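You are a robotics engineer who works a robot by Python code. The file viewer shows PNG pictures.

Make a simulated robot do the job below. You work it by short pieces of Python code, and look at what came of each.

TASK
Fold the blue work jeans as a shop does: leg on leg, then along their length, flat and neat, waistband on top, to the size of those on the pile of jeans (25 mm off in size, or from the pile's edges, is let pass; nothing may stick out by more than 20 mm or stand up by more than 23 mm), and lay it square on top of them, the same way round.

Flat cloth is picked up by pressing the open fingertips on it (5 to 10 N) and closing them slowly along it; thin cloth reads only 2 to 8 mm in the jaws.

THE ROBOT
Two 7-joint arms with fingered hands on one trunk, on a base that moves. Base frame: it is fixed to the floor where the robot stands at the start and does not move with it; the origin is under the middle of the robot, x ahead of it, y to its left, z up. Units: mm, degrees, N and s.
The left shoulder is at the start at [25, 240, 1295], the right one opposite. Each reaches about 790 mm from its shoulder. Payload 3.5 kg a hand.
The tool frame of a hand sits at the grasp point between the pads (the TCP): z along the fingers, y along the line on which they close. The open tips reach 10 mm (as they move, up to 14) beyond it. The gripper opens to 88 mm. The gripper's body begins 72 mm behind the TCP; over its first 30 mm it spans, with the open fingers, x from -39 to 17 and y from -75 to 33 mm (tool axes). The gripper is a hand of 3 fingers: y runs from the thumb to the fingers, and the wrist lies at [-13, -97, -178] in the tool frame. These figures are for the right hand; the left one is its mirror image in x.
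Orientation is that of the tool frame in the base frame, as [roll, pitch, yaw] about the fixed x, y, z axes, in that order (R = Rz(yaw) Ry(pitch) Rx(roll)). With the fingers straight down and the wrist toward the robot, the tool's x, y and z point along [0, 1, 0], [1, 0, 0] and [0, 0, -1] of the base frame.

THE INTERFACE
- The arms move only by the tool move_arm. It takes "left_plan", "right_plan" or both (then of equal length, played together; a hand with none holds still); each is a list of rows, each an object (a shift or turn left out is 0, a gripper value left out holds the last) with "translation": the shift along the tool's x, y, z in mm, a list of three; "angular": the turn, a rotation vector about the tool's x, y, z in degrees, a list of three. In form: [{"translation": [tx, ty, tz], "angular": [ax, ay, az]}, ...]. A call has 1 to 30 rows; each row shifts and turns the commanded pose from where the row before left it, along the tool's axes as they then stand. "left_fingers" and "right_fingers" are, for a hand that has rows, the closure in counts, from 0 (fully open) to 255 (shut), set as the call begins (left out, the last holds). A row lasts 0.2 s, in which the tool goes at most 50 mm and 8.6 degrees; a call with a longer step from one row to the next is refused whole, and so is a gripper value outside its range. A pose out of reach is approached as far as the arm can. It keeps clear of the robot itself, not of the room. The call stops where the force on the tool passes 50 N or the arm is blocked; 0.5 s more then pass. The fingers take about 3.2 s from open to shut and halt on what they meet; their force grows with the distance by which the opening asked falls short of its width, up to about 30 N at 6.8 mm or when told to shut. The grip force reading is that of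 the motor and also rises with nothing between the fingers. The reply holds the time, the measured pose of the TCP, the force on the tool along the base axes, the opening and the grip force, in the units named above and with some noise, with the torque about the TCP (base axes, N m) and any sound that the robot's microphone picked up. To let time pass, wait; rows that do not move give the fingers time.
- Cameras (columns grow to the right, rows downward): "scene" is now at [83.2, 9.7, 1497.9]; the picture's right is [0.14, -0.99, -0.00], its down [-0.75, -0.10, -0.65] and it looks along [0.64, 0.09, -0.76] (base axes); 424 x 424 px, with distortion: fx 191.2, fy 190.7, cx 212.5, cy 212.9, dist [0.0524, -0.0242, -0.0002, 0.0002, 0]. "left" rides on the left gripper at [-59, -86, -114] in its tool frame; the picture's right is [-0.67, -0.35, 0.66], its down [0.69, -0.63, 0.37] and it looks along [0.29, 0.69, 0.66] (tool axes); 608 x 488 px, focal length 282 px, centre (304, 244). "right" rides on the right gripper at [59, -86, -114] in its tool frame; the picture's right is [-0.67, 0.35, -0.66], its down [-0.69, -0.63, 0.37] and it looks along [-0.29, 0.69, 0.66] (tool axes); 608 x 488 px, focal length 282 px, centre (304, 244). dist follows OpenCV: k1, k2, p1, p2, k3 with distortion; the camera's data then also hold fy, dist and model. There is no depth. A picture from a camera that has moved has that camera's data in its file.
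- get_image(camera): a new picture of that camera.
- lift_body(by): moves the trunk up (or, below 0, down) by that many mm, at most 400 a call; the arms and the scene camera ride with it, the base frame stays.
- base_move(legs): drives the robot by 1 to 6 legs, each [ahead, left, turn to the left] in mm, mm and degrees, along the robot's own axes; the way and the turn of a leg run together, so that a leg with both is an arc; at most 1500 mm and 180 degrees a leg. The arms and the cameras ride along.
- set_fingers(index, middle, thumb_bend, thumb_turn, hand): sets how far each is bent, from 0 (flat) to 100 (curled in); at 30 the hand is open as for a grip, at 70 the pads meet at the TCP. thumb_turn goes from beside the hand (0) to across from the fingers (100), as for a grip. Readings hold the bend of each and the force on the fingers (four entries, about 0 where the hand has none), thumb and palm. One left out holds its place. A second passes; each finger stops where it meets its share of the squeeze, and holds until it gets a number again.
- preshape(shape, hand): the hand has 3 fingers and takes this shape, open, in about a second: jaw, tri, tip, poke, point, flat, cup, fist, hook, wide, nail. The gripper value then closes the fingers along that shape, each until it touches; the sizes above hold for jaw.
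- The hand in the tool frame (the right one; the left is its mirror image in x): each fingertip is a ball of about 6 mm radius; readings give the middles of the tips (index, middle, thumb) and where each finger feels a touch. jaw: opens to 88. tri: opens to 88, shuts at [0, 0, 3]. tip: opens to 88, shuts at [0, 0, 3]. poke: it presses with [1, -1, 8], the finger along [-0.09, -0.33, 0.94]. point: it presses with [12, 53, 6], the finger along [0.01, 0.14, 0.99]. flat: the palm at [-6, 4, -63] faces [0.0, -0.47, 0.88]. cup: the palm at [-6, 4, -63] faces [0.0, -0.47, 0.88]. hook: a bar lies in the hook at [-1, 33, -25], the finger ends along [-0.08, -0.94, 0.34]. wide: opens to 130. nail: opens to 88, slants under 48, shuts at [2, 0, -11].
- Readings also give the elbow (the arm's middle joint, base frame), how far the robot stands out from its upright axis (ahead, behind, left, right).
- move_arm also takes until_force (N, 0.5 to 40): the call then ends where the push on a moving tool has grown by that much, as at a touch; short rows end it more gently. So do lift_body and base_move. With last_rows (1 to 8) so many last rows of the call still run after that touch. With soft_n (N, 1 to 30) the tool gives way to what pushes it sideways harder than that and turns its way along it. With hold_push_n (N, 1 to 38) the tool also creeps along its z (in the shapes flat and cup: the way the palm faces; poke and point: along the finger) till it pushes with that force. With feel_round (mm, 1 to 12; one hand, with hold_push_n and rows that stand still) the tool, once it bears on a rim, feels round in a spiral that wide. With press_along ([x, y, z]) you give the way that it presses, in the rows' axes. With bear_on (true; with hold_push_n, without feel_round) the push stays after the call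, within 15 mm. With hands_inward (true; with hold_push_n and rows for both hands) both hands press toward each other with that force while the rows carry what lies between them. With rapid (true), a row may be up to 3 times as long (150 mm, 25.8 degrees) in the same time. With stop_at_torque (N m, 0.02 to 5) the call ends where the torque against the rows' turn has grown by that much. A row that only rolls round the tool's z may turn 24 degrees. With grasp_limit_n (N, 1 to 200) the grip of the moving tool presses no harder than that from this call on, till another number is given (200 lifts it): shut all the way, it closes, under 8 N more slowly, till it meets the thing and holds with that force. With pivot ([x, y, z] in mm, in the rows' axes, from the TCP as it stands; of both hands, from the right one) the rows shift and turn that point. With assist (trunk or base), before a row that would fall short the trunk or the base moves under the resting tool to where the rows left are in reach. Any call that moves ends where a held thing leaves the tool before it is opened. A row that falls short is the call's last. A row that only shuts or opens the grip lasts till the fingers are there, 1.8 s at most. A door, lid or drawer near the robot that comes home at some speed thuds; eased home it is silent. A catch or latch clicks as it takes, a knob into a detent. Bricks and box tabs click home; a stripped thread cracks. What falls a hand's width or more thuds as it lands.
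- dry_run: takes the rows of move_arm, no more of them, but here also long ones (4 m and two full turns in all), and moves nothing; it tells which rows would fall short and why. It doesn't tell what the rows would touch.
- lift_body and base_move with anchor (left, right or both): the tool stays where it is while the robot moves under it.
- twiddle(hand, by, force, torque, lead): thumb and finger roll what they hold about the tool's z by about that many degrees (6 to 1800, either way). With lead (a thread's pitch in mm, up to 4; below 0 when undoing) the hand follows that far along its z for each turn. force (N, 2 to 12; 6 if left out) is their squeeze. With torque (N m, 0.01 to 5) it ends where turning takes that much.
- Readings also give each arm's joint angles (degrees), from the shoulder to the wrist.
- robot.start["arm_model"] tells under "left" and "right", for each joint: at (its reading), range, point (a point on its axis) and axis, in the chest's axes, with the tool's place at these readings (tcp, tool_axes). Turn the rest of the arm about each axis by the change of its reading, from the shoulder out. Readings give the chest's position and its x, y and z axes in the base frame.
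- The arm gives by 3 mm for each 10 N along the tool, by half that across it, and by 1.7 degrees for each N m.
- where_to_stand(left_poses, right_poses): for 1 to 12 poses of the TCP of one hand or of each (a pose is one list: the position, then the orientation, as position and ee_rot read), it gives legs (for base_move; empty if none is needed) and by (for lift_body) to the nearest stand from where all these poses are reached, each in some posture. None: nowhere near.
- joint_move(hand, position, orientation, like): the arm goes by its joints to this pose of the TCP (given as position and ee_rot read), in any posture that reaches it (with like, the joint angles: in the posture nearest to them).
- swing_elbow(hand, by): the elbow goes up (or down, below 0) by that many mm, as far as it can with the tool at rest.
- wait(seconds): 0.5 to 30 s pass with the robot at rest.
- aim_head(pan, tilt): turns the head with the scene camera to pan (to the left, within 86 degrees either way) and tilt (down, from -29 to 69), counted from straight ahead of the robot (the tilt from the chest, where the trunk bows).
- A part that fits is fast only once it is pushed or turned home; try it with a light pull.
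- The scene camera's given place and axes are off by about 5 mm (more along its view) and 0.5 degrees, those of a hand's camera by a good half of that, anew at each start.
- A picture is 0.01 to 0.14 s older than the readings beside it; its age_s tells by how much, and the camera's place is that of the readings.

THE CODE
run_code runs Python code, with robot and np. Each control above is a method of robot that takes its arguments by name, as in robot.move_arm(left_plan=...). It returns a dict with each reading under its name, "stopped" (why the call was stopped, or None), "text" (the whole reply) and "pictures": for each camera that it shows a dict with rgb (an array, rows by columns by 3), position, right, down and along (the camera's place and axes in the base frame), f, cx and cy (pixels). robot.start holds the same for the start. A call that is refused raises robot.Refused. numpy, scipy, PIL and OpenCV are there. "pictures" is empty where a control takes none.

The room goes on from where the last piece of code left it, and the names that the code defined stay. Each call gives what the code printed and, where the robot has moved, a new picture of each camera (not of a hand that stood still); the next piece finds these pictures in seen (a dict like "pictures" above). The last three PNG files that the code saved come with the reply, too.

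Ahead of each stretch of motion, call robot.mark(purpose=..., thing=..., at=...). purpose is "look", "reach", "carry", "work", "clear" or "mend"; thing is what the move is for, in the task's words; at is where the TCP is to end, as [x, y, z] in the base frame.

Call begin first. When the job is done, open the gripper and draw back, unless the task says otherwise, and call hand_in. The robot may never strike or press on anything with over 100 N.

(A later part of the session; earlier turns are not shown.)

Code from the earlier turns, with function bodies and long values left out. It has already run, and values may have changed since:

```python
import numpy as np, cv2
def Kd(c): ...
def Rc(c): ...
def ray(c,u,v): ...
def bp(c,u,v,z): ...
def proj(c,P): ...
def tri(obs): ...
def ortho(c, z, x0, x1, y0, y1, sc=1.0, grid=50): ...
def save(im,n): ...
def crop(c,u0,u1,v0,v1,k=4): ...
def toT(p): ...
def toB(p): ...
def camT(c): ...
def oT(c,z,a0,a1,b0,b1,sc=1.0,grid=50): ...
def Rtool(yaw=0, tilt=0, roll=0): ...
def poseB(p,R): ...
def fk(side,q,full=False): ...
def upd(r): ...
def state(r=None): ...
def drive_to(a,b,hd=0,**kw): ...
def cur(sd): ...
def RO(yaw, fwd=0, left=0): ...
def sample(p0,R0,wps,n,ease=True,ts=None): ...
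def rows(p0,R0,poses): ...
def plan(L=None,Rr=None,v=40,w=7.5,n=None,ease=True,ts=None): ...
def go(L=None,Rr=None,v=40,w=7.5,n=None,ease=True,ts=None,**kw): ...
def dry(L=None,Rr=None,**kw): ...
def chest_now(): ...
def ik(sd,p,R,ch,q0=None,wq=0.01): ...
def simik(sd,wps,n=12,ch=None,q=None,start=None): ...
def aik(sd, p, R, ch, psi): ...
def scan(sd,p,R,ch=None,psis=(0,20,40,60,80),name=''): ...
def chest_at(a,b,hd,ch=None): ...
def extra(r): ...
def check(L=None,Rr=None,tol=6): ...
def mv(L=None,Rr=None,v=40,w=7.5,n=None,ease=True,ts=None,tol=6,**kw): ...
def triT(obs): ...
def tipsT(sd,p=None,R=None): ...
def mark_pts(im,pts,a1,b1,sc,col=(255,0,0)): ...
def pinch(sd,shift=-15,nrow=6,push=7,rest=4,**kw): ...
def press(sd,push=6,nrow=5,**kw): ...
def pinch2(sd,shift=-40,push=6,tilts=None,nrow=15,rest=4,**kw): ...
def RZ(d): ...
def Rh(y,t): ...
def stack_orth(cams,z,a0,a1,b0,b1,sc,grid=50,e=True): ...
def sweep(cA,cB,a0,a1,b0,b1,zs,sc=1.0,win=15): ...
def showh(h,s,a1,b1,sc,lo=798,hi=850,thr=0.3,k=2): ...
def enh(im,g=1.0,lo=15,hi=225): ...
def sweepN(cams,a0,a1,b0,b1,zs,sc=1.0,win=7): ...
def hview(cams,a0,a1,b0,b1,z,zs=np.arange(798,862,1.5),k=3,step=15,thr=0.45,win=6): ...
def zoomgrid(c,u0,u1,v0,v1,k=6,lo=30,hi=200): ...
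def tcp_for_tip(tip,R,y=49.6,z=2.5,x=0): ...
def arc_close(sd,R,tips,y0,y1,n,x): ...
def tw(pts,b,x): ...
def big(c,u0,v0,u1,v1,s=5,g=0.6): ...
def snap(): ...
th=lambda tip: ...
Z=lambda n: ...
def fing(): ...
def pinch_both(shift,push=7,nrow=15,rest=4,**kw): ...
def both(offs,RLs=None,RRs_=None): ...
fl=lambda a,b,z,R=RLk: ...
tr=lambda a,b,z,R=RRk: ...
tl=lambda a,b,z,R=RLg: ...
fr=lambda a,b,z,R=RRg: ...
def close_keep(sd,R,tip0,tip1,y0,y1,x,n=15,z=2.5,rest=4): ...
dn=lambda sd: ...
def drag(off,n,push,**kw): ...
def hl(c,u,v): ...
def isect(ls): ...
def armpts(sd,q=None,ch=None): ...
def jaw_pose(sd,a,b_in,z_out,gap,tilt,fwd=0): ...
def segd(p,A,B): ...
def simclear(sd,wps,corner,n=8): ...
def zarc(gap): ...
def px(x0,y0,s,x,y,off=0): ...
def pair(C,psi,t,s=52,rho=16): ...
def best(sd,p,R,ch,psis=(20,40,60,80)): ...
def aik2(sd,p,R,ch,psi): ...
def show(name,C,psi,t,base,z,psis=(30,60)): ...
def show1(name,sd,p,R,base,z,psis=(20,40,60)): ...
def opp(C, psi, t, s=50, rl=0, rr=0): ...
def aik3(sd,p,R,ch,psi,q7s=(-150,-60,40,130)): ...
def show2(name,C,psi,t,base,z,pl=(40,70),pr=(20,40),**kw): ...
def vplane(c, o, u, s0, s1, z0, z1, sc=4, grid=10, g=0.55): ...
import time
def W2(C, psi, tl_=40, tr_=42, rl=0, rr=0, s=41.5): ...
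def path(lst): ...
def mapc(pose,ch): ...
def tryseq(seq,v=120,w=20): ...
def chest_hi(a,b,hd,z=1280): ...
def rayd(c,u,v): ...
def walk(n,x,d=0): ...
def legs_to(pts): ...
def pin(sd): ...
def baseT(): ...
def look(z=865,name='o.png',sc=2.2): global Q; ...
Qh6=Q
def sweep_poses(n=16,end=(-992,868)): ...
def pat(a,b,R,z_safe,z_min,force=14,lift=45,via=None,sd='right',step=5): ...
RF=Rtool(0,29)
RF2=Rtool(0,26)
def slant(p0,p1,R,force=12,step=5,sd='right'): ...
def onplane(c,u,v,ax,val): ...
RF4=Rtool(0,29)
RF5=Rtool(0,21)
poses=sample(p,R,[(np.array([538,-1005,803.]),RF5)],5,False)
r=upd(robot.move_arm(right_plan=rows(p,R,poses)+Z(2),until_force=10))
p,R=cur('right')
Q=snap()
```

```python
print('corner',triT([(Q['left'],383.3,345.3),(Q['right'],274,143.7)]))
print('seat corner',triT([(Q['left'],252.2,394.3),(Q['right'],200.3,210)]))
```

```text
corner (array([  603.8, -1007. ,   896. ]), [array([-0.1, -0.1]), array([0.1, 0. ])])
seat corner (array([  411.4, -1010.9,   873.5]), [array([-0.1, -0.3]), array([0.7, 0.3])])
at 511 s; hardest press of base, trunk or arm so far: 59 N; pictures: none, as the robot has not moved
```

```python
RF6=Rtool(0,25)
robot.mark(purpose='work',thing='ridge behind the waistband of the folded blue jeans',at=[float(x) for x in toB((552,-1080,820))])
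mv(None,[(np.array([500,-1080,884.]),RF6),(np.array([552,-1080,868.]),RF6)])
r=slant((552,-1080,863),(552,-1080,813),RF6,force=15)
Q=snap(); Qp8=Q
save(big(Q['left'],240,300,540,488,4,0.8),'l_big0.png')
robot.mark(purpose='work',thing='ridge behind the waistband of the folded blue jeans',at=[float(x) for x in toB((460,-1110,820))])
mv(None,[(np.array([551,-1080,850.]),RF6),(np.array([510,-1095,875.]),RF2),(np.array([462,-1110,866.]),RF)])
time.sleep(.5)
Q=snap(); Qp9=Q; print(np.round(camT(Q['right'])['position']))
save(vplane(Q['right'],(600,0),(0,1),-960,-1260,820,960,sc=4,g=0.8),'vp.png')
save(big(Q['left'],240,300,540,488,4,0.8),'l_big.png')
```

```text
left T [ 620.2 -900.1 1040. ] y [-0.19  0.72 -0.67] z [ 0.17 -0.65 -0.74] F [1.  0.6 0.8] open 80.0 grip 0.1 q [68.1, 52.9, -49.7, 104.2, 122.7, -120.9, -118.5] elb [ 593. -574. 1179.]
right T [  551.6 -1078.8   869. ] y [0.91 0.01 0.42] z [ 0.42 -0.   -0.91] F [-0.6 -0.2 -0.1] open 80.6 grip 0.1 q [65.8, 41.3, -89.4, 93.7, 1.7, -38.2, 103.5] elb [  167. -1221.  1123.]
t 512.4 base T [ 119.8 -749.1] -34.3 chest T [ 115.1 -745.4 1216.6] chest z ax [ 0.061 -0.042  0.997] out [620.0, 260.0, 480.0, 440.0] trunk [-293.0, 162.0] stopped None
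   !! stopped in row 12 (right hand): the force on the tool changed by as much as was asked; the commanded pose now lies on the row's line, as far along as the tool got
left T [ 620.4 -900.  1039.6] y [-0.19  0.72 -0.67] z [ 0.17 -0.65 -0.74] F [-2.  -2.9 -0.7] open 80.0 grip 0.0 q [67.9, 52.7, -49.6, 103.9, 122.4, -120.9, -118.8] elb [ 593. -575. 1179.]
right T [  553.4 -1080.4   823.8] y [ 0.9  -0.01  0.44] z [ 0.44  0.01 -0.9 ] F [-0.1 -0.9  9.2] open 0.0 grip 0.1 q [58.6, 36.7, -86.4, 84.8, -9.4, -33.0, 105.8] elb [  161. -1203.  1084.]
t 515.7 base T [ 119.8 -749.1] -34.3 chest T [ 114.4 -744.7 1217.5] chest z ax [ 0.06  -0.041  0.997] out [620.0, 260.0, 480.0, 420.0] trunk [-292.0, 162.0] stopped stopped in row 12 (right hand): the force on the tool changed by as much as was asked; the commanded pose now lies on the row's line, as far along as the tool got
tips [[  617. -1070.   877.]
 [  626. -1090.   876.]
 [  579. -1048.   880.]] [0.0, 0.0, 0.0, 0.0, 0.1, 0.1] [0.0, 1.0, 70.0, 0.0]
left T [ 620.5 -900.3 1039.8] y [-0.19  0.72 -0.67] z [ 0.17 -0.65 -0.74] F [ 0.6 -1.1  0.2] open 80.0 grip 0.1 q [67.9, 52.7, -49.6, 104.0, 122.5, -120.9, -118.7] elb [ 593. -575. 1180.]
right T [  461.7 -1109.9   864.1] y [0.88 0.01 0.47] z [ 0.47 -0.01 -0.88] F [-0.2  0.2 -0.9] open 0.0 grip 0.0 q [51.2, 55.7, -82.2, 108.4, -13.0, -37.7, 105.0] elb [   68. -1248.  1108.]
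t 517.5 base T [ 119.8 -749.1] -34.3 chest T [ 114.8 -745.3 1217.5] chest z ax [ 0.061 -0.041  0.997] out [560.0, 260.0, 480.0, 510.0] trunk [-292.0, 162.0] stopped None
[  332. -1051.   923.]
at 518 s; hardest press of base, trunk or arm so far: 59 N; pictures: scene, right, l_big0.png, vp.png, l_big.png
```

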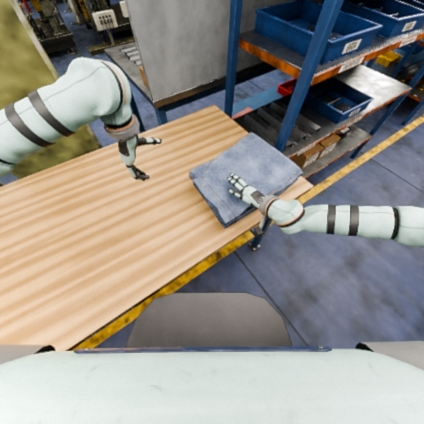

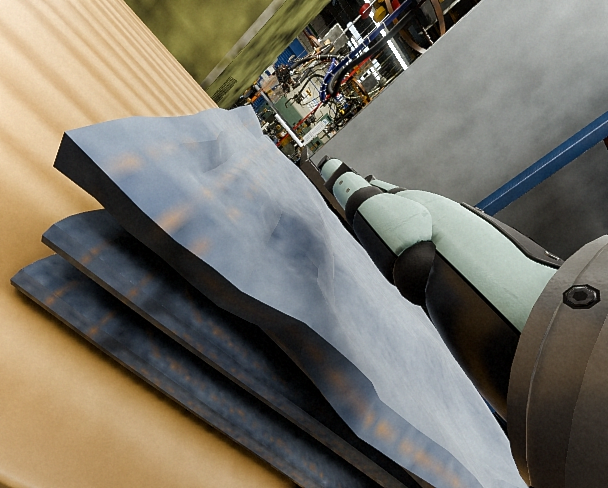

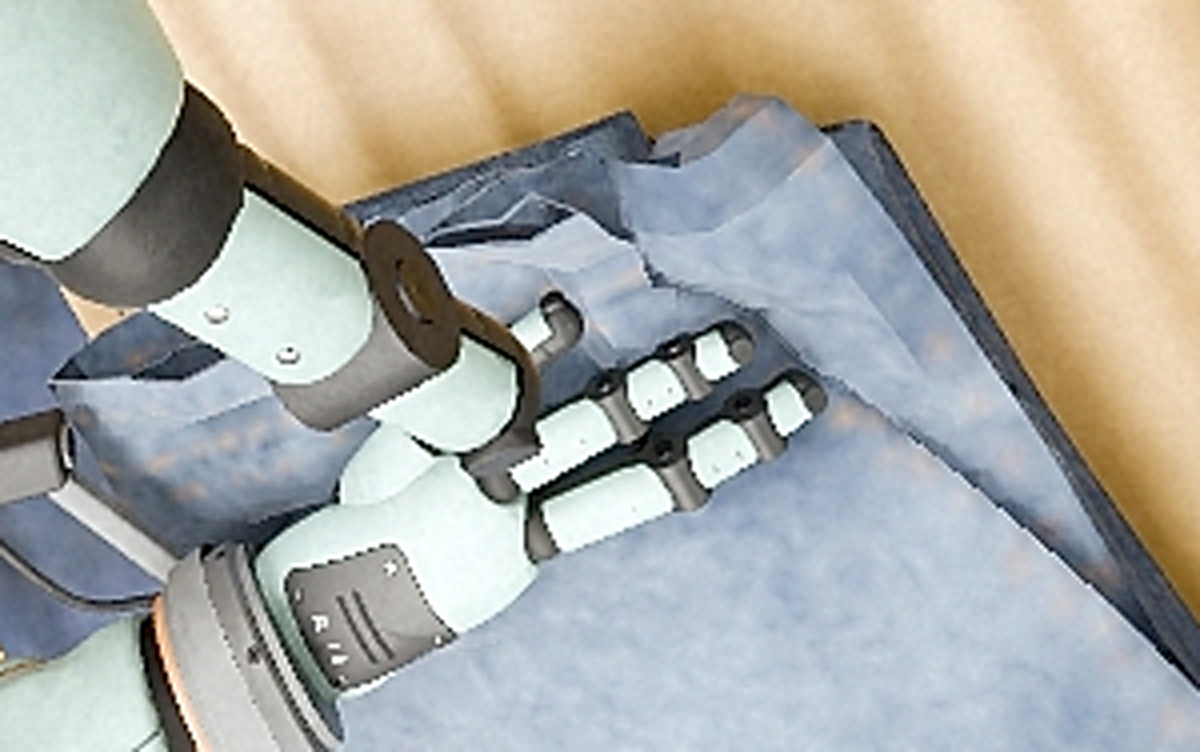

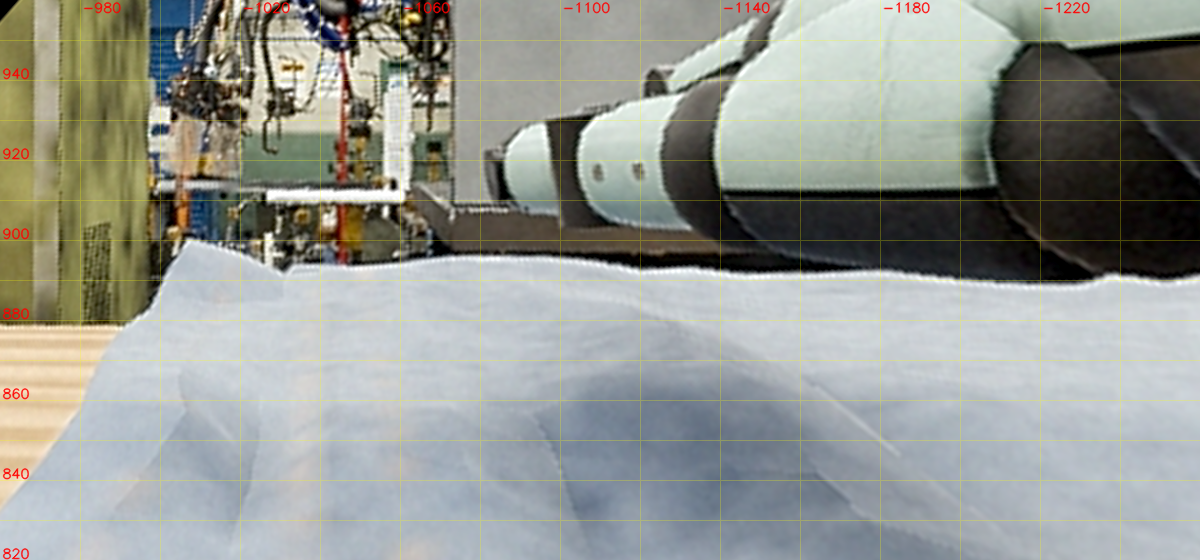

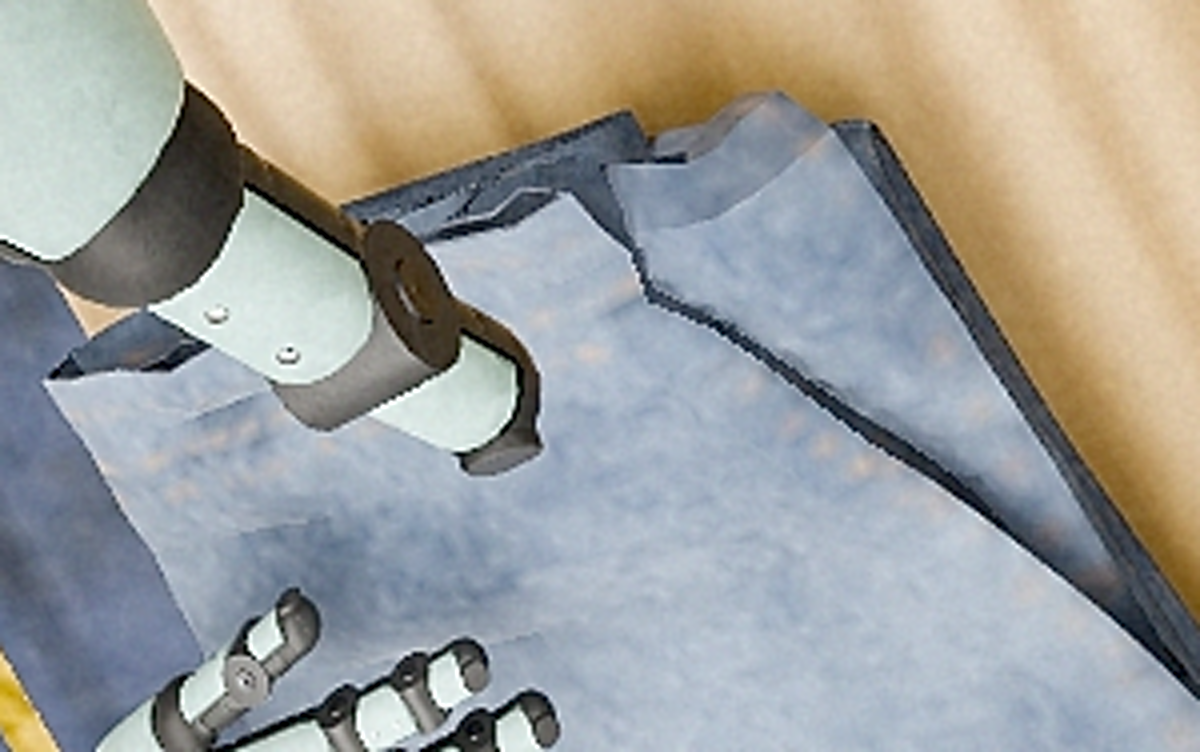

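```python
RFe=Rtool(-8,26)
robot.mark(purpose='work',thing='fold at the right end of the blue jeans',at=[float(x) for x in toB((440,-1362,825))])
mv(None,[(np.array([450,-1160,880.]),Rtool(-2,27)),(np.array([430,-1300,882.]),RFe),(np.array([425,-1360,872.]),RFe)])
time.sleep(.5)
Q=snap(); Qp10=Q; print(np.round(camT(Q['right'])['position']))
save(vplane(Q['right'],(420,0),(0,1),-1130,-1430,790,960,sc=4,g=0.6),'vp.png')
save(vplane(Q['right'],(620,0),(0,1),-960,-1460,800,960,sc=2.6,g=0.8),'vp2.png')
save(oT(Q['scene'],880,360,780,-1480,-980,2.2,20),'o1.png')
```

```text
left T [ 620.1 -901.  1039.8] y [-0.19  0.72 -0.67] z [ 0.17 -0.65 -0.74] F [0.1 1.6 0.2] open 80.0 grip 0.1 q [68.0, 52.7, -49.6, 104.1, 122.5, -120.9, -118.7] elb [ 593. -575. 1180.]
right T [  423.8 -1359.9   871. ] y [ 0.89 -0.13  0.44] z [ 0.43 -0.06 -0.9 ] F [-0.2  0.5 -0.2] open 0.0 grip 0.0 q [42.9, 64.1, -61.6, 75.9, -29.2, 6.4, 100.9] elb [   16. -1257.  1121.]
t 520.7 base T [ 119.8 -749.1] -34.3 chest T [ 114.5 -746.  1217.3] chest z ax [ 0.06  -0.042  0.997] out [680.0, 260.0, 480.0, 540.0] trunk [-292.0, 162.0] stopped None
[  307. -1284.   936.]
at 521 s; hardest press of base, trunk or arm so far: 59 N; pictures: scene, right, vp.png, vp2.png, o1.png
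```

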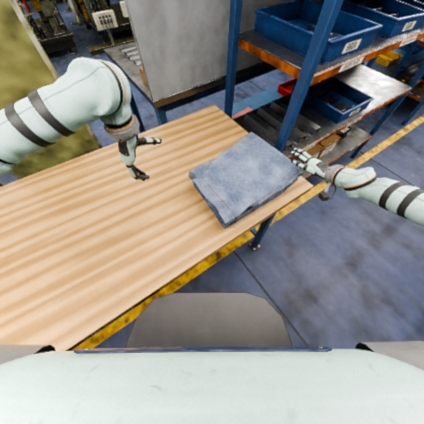

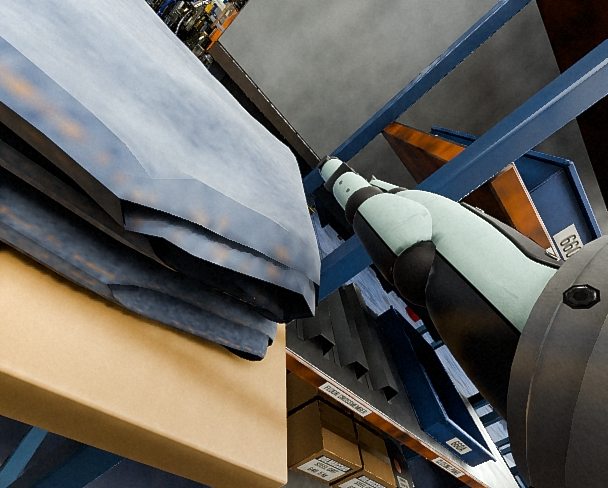

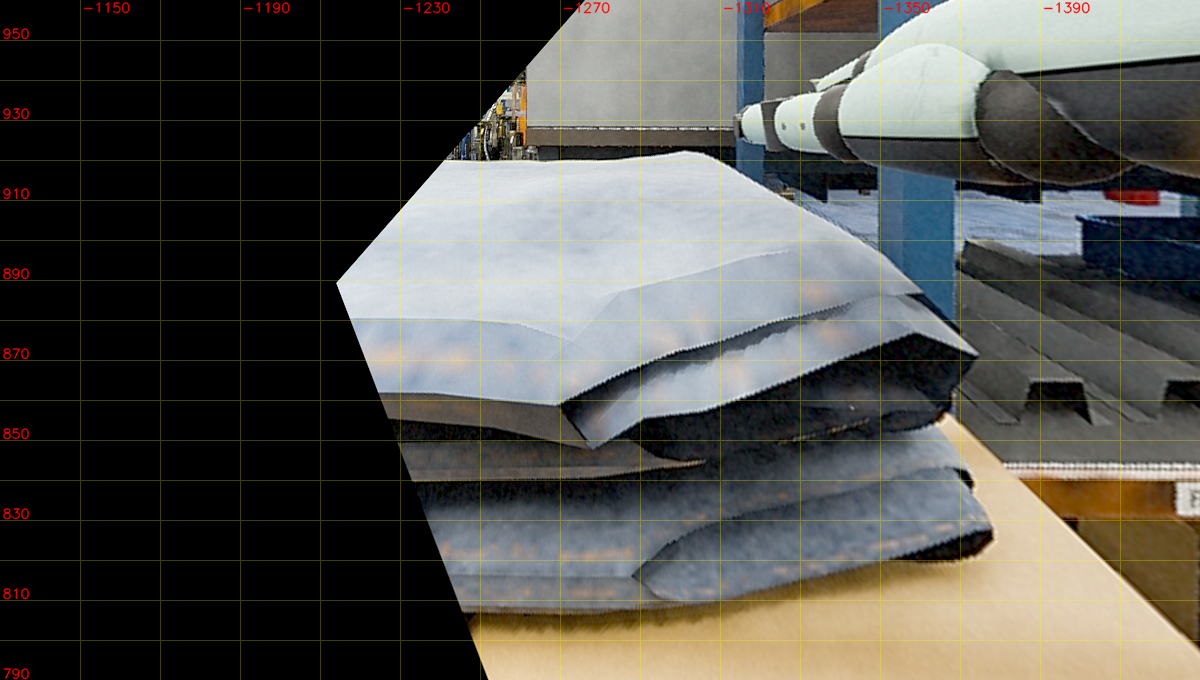

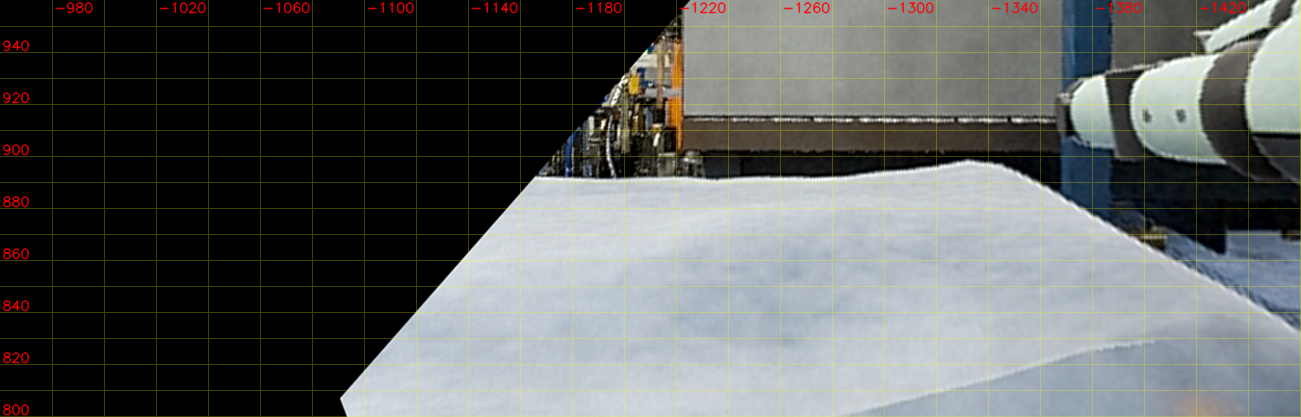

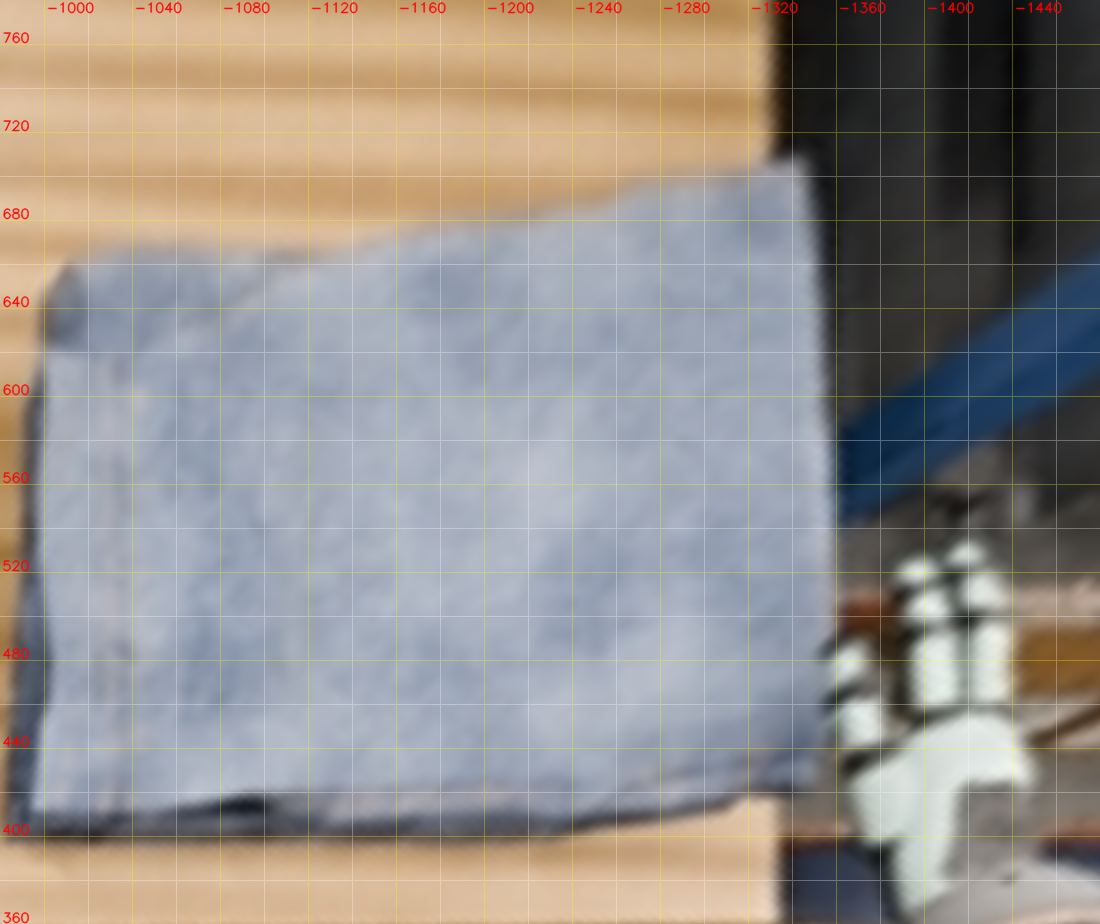

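```python
mv(None,[(np.array([440,-1335,862.]),RFe)])
r=slant((440,-1336,857),(440,-1346,815),RFe,force=15)
Q=snap(); Qp11=Q; print(np.round(camT(Q['right'])['position']))
save(vplane(Q['right'],(420,0),(0,1),-1130,-1430,790,960,sc=4,g=0.6),'vp.png')
save(big(Q['right'],180,150,460,400,4,0.6),'r1.png'); save(big(Qp10['right'],180,190,460,440,4,0.6),'r0.png')
```

```text
left T [ 619.8 -900.9 1040. ] y [-0.19  0.72 -0.67] z [ 0.17 -0.65 -0.74] F [0.4 0.  1.1] open 80.0 grip 0.0 q [68.0, 52.8, -49.6, 104.1, 122.5, -120.9, -118.6] elb [ 593. -574. 1180.]
right T [  439.9 -1334.9   862.2] y [ 0.89 -0.13  0.44] z [ 0.44 -0.06 -0.9 ] F [-1.2 -0.9 -0.5] open 0.0 grip 0.0 q [44.4, 62.2, -64.7, 78.0, -27.8, 1.1, 102.5] elb [   27. -1255.  1116.]
t 524.3 base T [ 119.8 -749.1] -34.3 chest T [ 114.3 -746.  1217.3] chest z ax [ 0.06  -0.042  0.997] out [670.0, 260.0, 480.0, 530.0] trunk [-292.0, 162.0] stopped None
left T [ 620.  -900.  1039.9] y [-0.19  0.72 -0.67] z [ 0.17 -0.65 -0.74] F [0.5 0.  1.1] open 80.0 grip 0.0 q [67.9, 52.7, -49.6, 104.0, 122.5, -120.9, -118.7] elb [ 593. -575. 1179.]
right T [  440.7 -1345.1   817.4] y [ 0.89 -0.12  0.45] z [ 0.44 -0.06 -0.89] F [-0.7  0.8  4.5] open 0.0 grip 0.1 q [37.9, 52.6, -53.8, 65.4, -32.5, 10.1, 91.7] elb [   39. -1232.  1068.]
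t 527.0 base T [ 119.8 -749.1] -34.3 chest T [ 114.1 -744.9 1217.4] chest z ax [ 0.06  -0.041  0.997] out [680.0, 260.0, 480.0, 510.0] trunk [-292.0, 162.0] stopped None
tips [[  505. -1343.   873.]
 [  512. -1363.   874.]
 [  470. -1315.   874.]] [0.0, 0.0, 0.0, 0.0, 0.1, 0.0] [0.0, 0.0, 32.0, 0.0]
[  323. -1270.   880.]
at 527 s; hardest press of base, trunk or arm so far: 59 N; pictures: scene, right, vp.png, r1.png, r0.png
```

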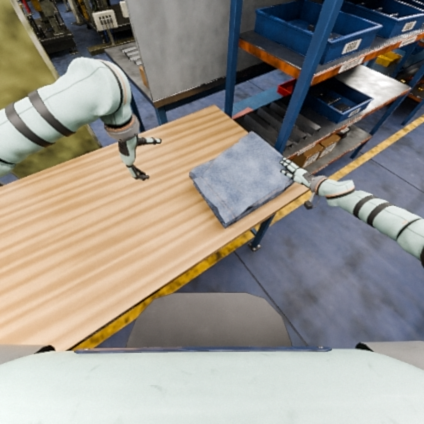

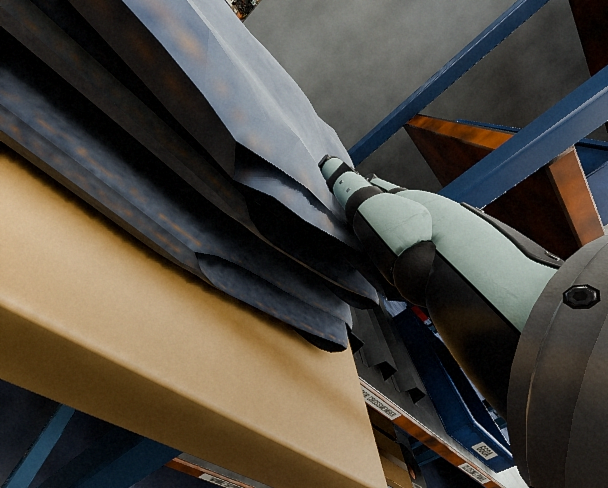

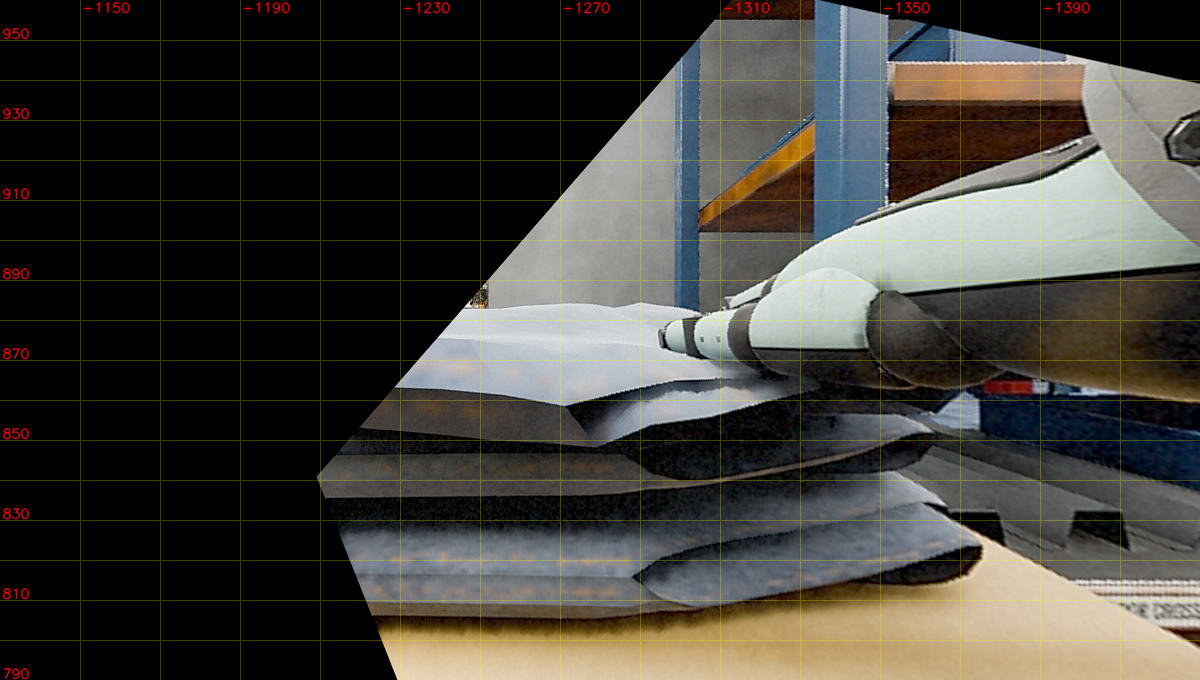

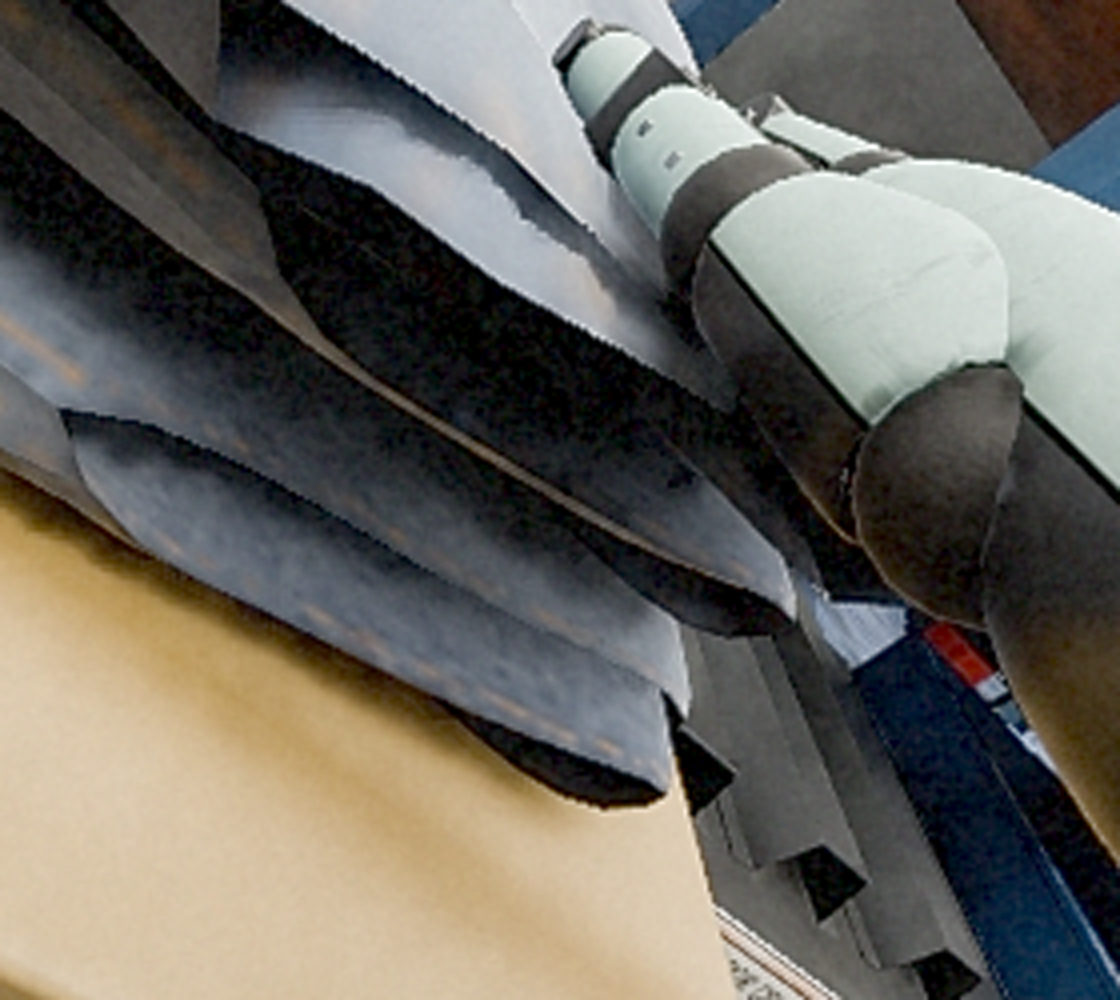

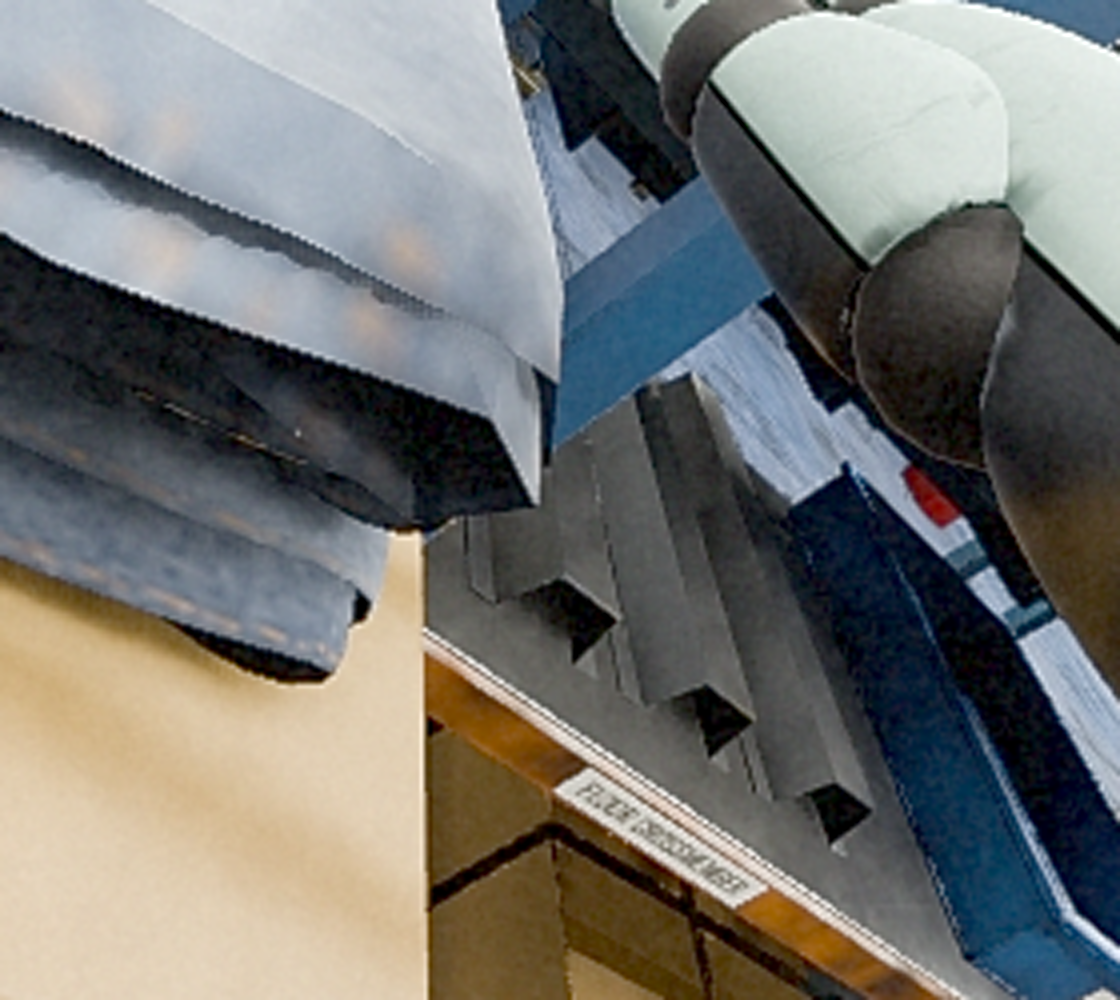

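```python
A,B=Qp10['right'],Qp11['right']
print('low pair inner corner',triT([(B,346.3,347.8),(A,262.8,357.8)]))
print('low pair outer-leg corner',triT([(B,345.3,322),(A,267.5,335)]))
print('top pair inner corner',triT([(B,378,303),(A,283,322)]))
print('my crotch point',triT([(B,234,180),(A,125.5,229)]))
for nm,c,u,v in [('my corner',A,314.5,316),('my corner top',A,319.5,286),('my crease sil',A,320.5,262),('my crease sil2',A,311,212),('my far corner',A,297,160)]:
    print(nm,[onplane(c,u,v,0,a).tolist() for a in (410,420,430,440,500,600,690)])
save(oT(Qh6['left'],868,360,780,-1480,-1180,2.6,20),'o.png'); print(camT(Qh6['left'])['position'])
```

```text
low pair inner corner (array([  430.8, -1387. ,   817.7]), [array([0. , 0.1]), array([-0., -0.])])
low pair outer-leg corner (array([  447.1, -1386.3,   821.7]), [array([0.1, 0.4]), array([-0.1, -0.4])])
top pair inner corner (array([  430.9, -1373.2,   849.3]), [array([0.2, 0.8]), array([-0.1, -0.7])])
my crotch point (array([  418.3, -1278.8,   849.2]), [array([-0.7, -1.4]), array([0.8, 1. ])])
my corner [[410.0, -1366.7, 877.3], [420.0, -1374.8, 871.6], [430.0, -1382.9, 865.9], [440.0, -1391.0, 860.2], [500.0, -1439.6, 826.0], [600.0, -1520.6, 769.1], [690.0, -1593.5, 717.8]]
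my corner top [[410.0, -1354.2, 891.3], [420.0, -1361.1, 886.9], [430.0, -1368.0, 882.6], [440.0, -1374.8, 878.3], [500.0, -1416.1, 852.3], [600.0, -1484.9, 809.0], [690.0, -1546.8, 770.0]]
my crease sil [[410.0, -1344.4, 900.3], [420.0, -1350.3, 896.8], [430.0, -1356.2, 893.3], [440.0, -1362.1, 889.9], [500.0, -1397.6, 869.1], [600.0, -1456.9, 834.6], [690.0, -1510.2, 803.4]]
my crease sil2 [[410.0, -1323.6, 913.0], [420.0, -1327.5, 910.8], [430.0, -1331.4, 908.6], [440.0, -1335.3, 906.3], [500.0, -1358.6, 893.0], [600.0, -1397.6, 870.8], [690.0, -1432.7, 850.9]]
my far corner [[410.0, -1304.9, 922.7], [420.0, -1307.0, 921.5], [430.0, -1309.0, 920.2], [440.0, -1311.1, 918.9], [500.0, -1323.6, 911.3], [600.0, -1344.4, 898.6], [690.0, -1363.1, 887.1]]
[  645.53528664 -1154.68882549  1188.2       ]
at 527 s; hardest press of base, trunk or arm so far: 59 N; pictures: o.png
```

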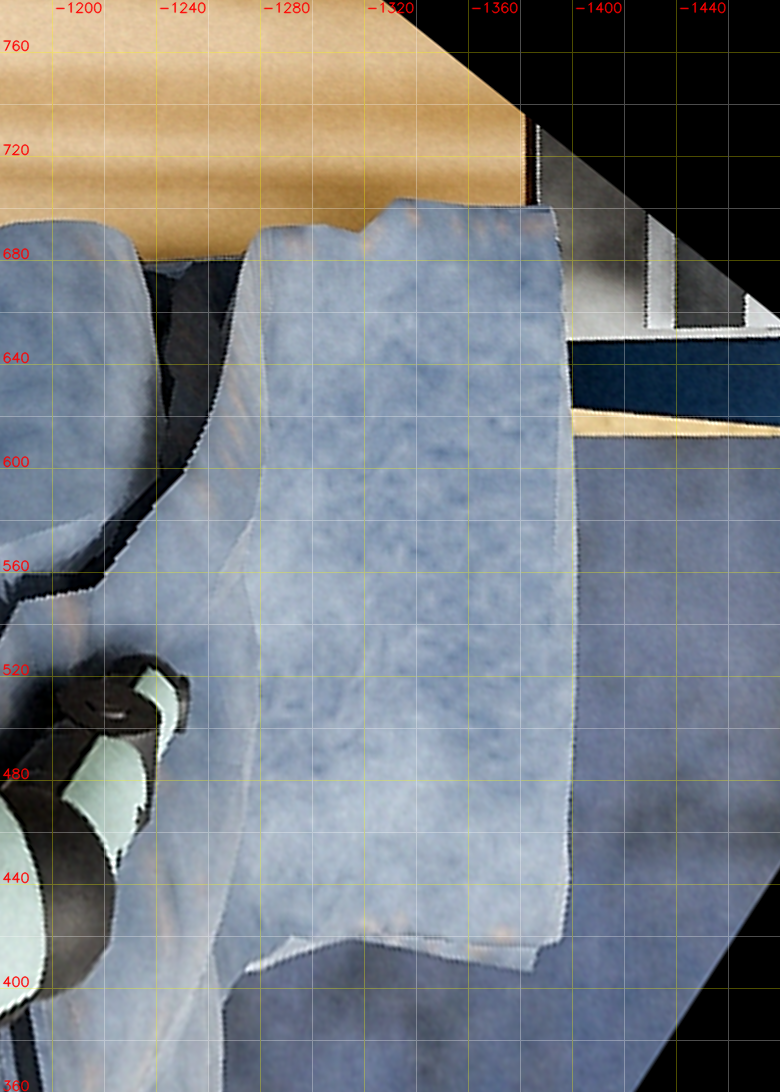

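```python
RF7=Rtool(0,20)
robot.mark(purpose='work',thing='fold under the waistband of the blue jeans',at=[float(x) for x in toB((585,-1024,822))])
mv(None,[(np.array([440,-1345,845.]),RFe),(np.array([445,-1300,884.]),RFe),(np.array([500,-1120,890.]),Rtool(-2,24)),(np.array([570,-1035,882.]),RF7),(np.array([586,-1024,868.]),RF7)])
Q=snap(); Qp12=Q
save(oT(Q['scene'],880,360,780,-1480,-980,2.2,20),'o1.png')
r=slant((586,-1024,863),(586,-1024,812),RF7,force=20)
Q=snap(); Qp13=Q
save(big(Q['left'],240,300,540,488,4,0.8),'l_big.png')
```

```text
left T [ 620.9 -899.7 1039.6] y [-0.19  0.72 -0.67] z [ 0.17 -0.65 -0.74] F [ 0.6 -0.1  0. ] open 80.0 grip 0.1 q [68.1, 52.9, -49.6, 104.2, 122.7, -121.0, -118.5] elb [ 593. -574. 1179.]
right T [  586.9 -1025.2   864.4] y [ 0.94 -0.    0.33] z [ 0.33 -0.   -0.94] F [-1.3  0.1 -1.2] open 0.0 grip 0.0 q [76.5, 30.0, -98.0, 86.6, 16.1, -42.3, 106.0] elb [  233. -1182.  1148.]
t 531.2 base T [ 119.8 -749.1] -34.3 chest T [ 116.1 -745.  1216.3] chest z ax [ 0.062 -0.042  0.997] out [620.0, 260.0, 480.0, 370.0] trunk [-292.0, 162.0] stopped None
left T [ 620.6 -899.4 1039.7] y [-0.19  0.72 -0.67] z [ 0.17 -0.65 -0.74] F [-0.7 -1.4 -0.9] open 80.0 grip 0.0 q [68.0, 52.8, -49.6, 104.1, 122.5, -120.9, -118.7] elb [ 593. -575. 1179.]
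right T [  585.9 -1024.5   813. ] y [ 0.94 -0.    0.34] z [ 0.34 -0.   -0.94] F [-0.5  0.4  4.7] open 0.0 grip 0.0 q [69.3, 25.4, -97.1, 77.6, 6.0, -38.1, 107.8] elb [  228. -1165.  1106.]
t 534.9 base T [ 119.8 -749.1] -34.3 chest T [ 115.1 -744.3 1217.2] chest z ax [ 0.061 -0.041  0.997] out [620.0, 260.0, 480.0, 360.0] trunk [-292.0, 162.0] stopped None
tips [[  655. -1014.   861.]
 [  664. -1033.   864.]
 [  618.  -990.   866.]] [0.1, 0.0, 0.0, 0.0, 0.0, 0.1] [0.0, 0.0, 32.0, 0.0]
at 535 s; hardest press of base, trunk or arm so far: 59 N; pictures: scene, right, o1.png, l_big.png
```

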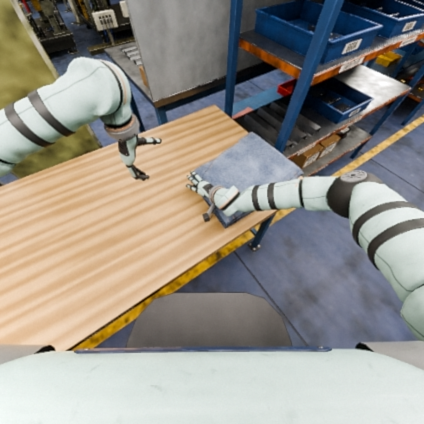

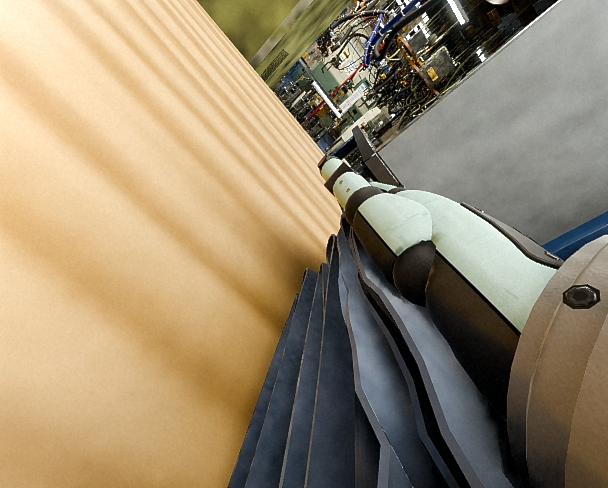

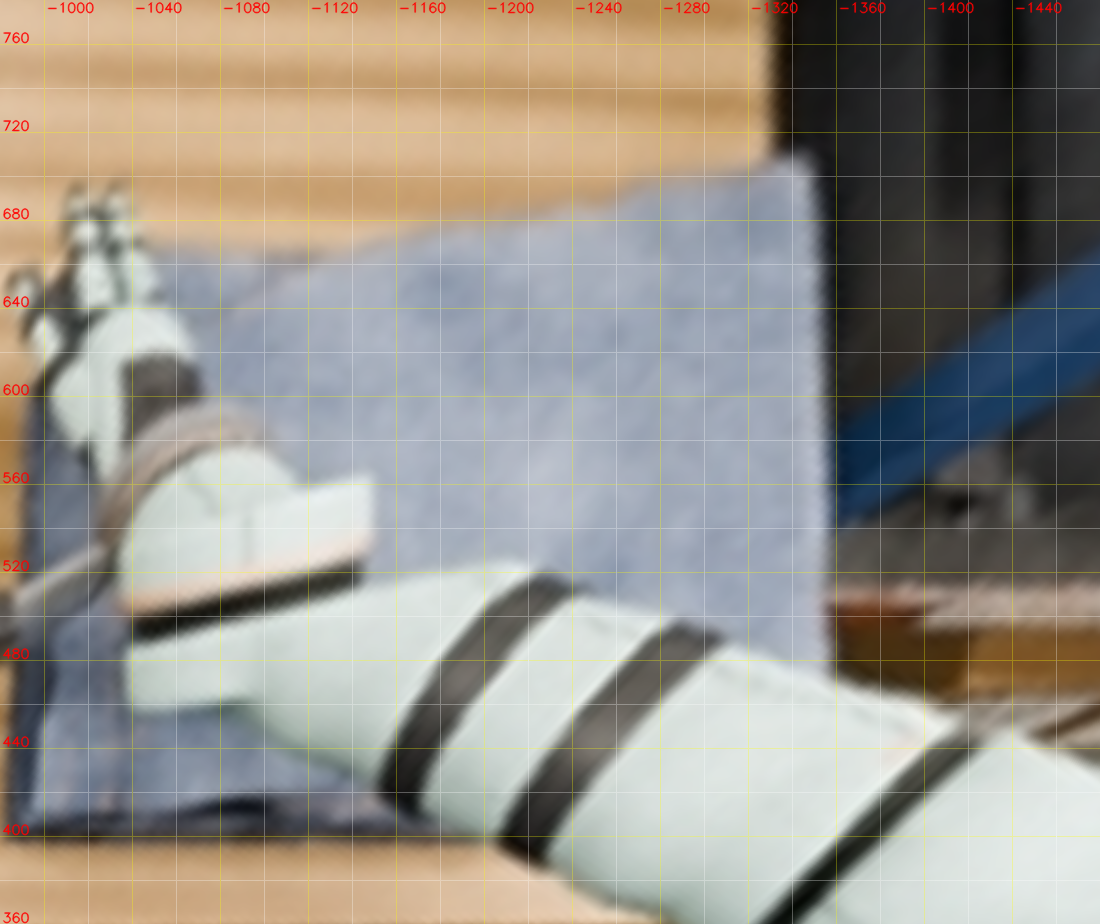

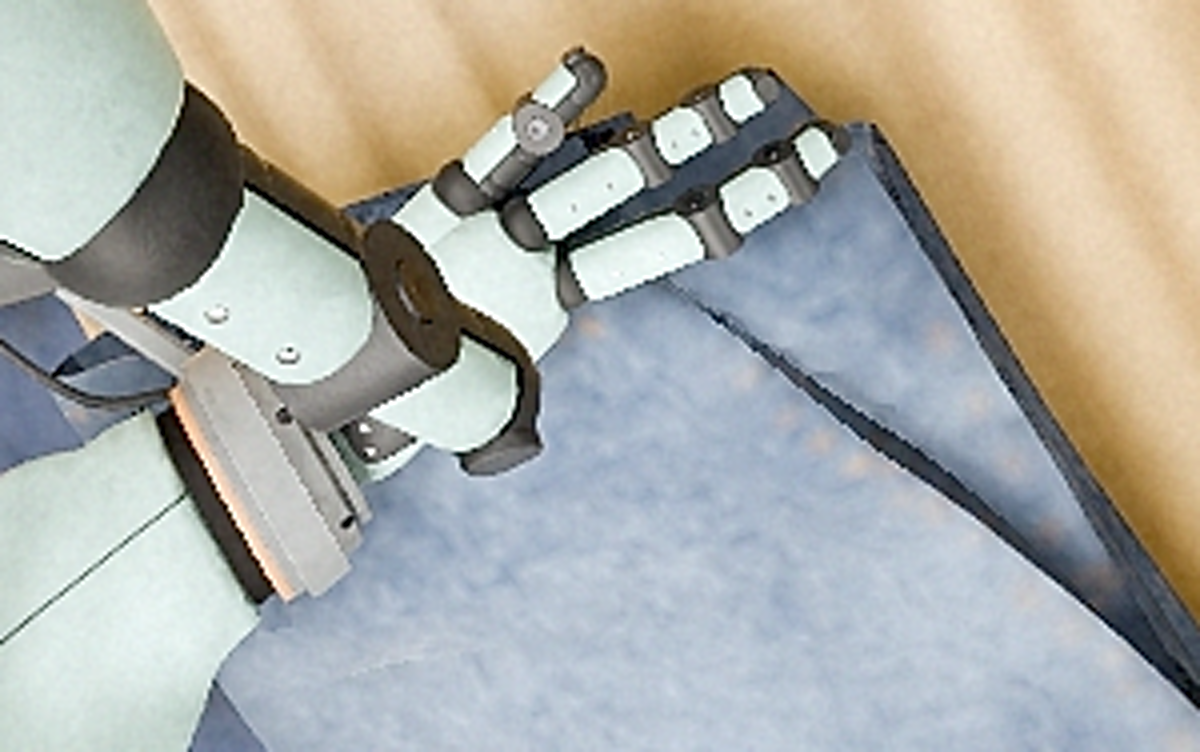

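```python
state()
print(tipsT('right'))
```

```text
left T [ 620.6 -899.4 1039.7] y [-0.19  0.72 -0.67] z [ 0.17 -0.65 -0.74] F [-0.7 -1.4 -0.9] open 80.0 grip 0.0 q [68.0, 52.8, -49.6, 104.1, 122.5, -120.9, -118.7] elb [ 593. -575. 1179.]
right T [  585.9 -1024.5   813. ] y [ 0.94 -0.    0.34] z [ 0.34 -0.   -0.94] F [-0.5  0.4  4.7] open 0.0 grip 0.0 q [69.3, 25.4, -97.1, 77.6, 6.0, -38.1, 107.8] elb [  228. -1165.  1106.]
t 534.9 base T [ 119.8 -749.1] -34.3 chest T [ 115.1 -744.3 1217.2] chest z ax [ 0.061 -0.041  0.997] out [620.0, 260.0, 480.0, 360.0] trunk [-292.0, 162.0] stopped None
[[  655.12648679 -1014.45561306   861.23921451]
 [  663.71285687 -1032.88569736   864.37070637]
 [  617.88330942  -990.02546127   866.23155094]]
at 535 s; hardest press of base, trunk or arm so far: 59 N; pictures: none, as the robot has not moved
```

```python
robot.mark(purpose='clear',thing='blue work jeans',at=[float(x) for x in toB((520,-1030,875))])
RF7=Rtool(0,20)
r=mv(None,[((584,-1024.5,868),RF7),((520,-1030,876),Rtool(0,26))],n=8)
Q=snap()
print(Q.keys())
save(big(Q['left'],300,260,480,420,5,0.7),'a.png')
save(vplane(Q['right'],(600,0),(0,1),-960,-1260,820,960),'b.png')
```

```text
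left T [ 620.8 -900.1 1039.6] y [-0.19  0.72 -0.67] z [ 0.17 -0.65 -0.74] F [-0.6 -0.5  1.6] open 80.0 grip 0.0 q [68.1, 52.8, -49.6, 104.1, 122.6, -120.9, -118.6] elb [ 593. -574. 1179.]
right T [  519.8 -1030.7   873.9] y [0.9  0.   0.44] z [ 0.44 -0.   -0.9 ] F [-0.5  0.2 -0.7] open 0.0 grip 0.1 q [65.5, 41.1, -92.7, 104.6, 1.1, -52.0, 111.2] elb [  165. -1220.  1120.]
t 537.3 base T [ 119.8 -749.1] -34.3 chest T [ 115.3 -745.2 1216.7] chest z ax [ 0.062 -0.042  0.997] out [560.0, 260.0, 480.0, 430.0] trunk [-292.0, 162.0] stopped None
dict_keys(['scene', 'left', 'right'])
at 538 s; hardest press of base, trunk or arm so far: 59 N; pictures: scene, right, a.png, b.png
```

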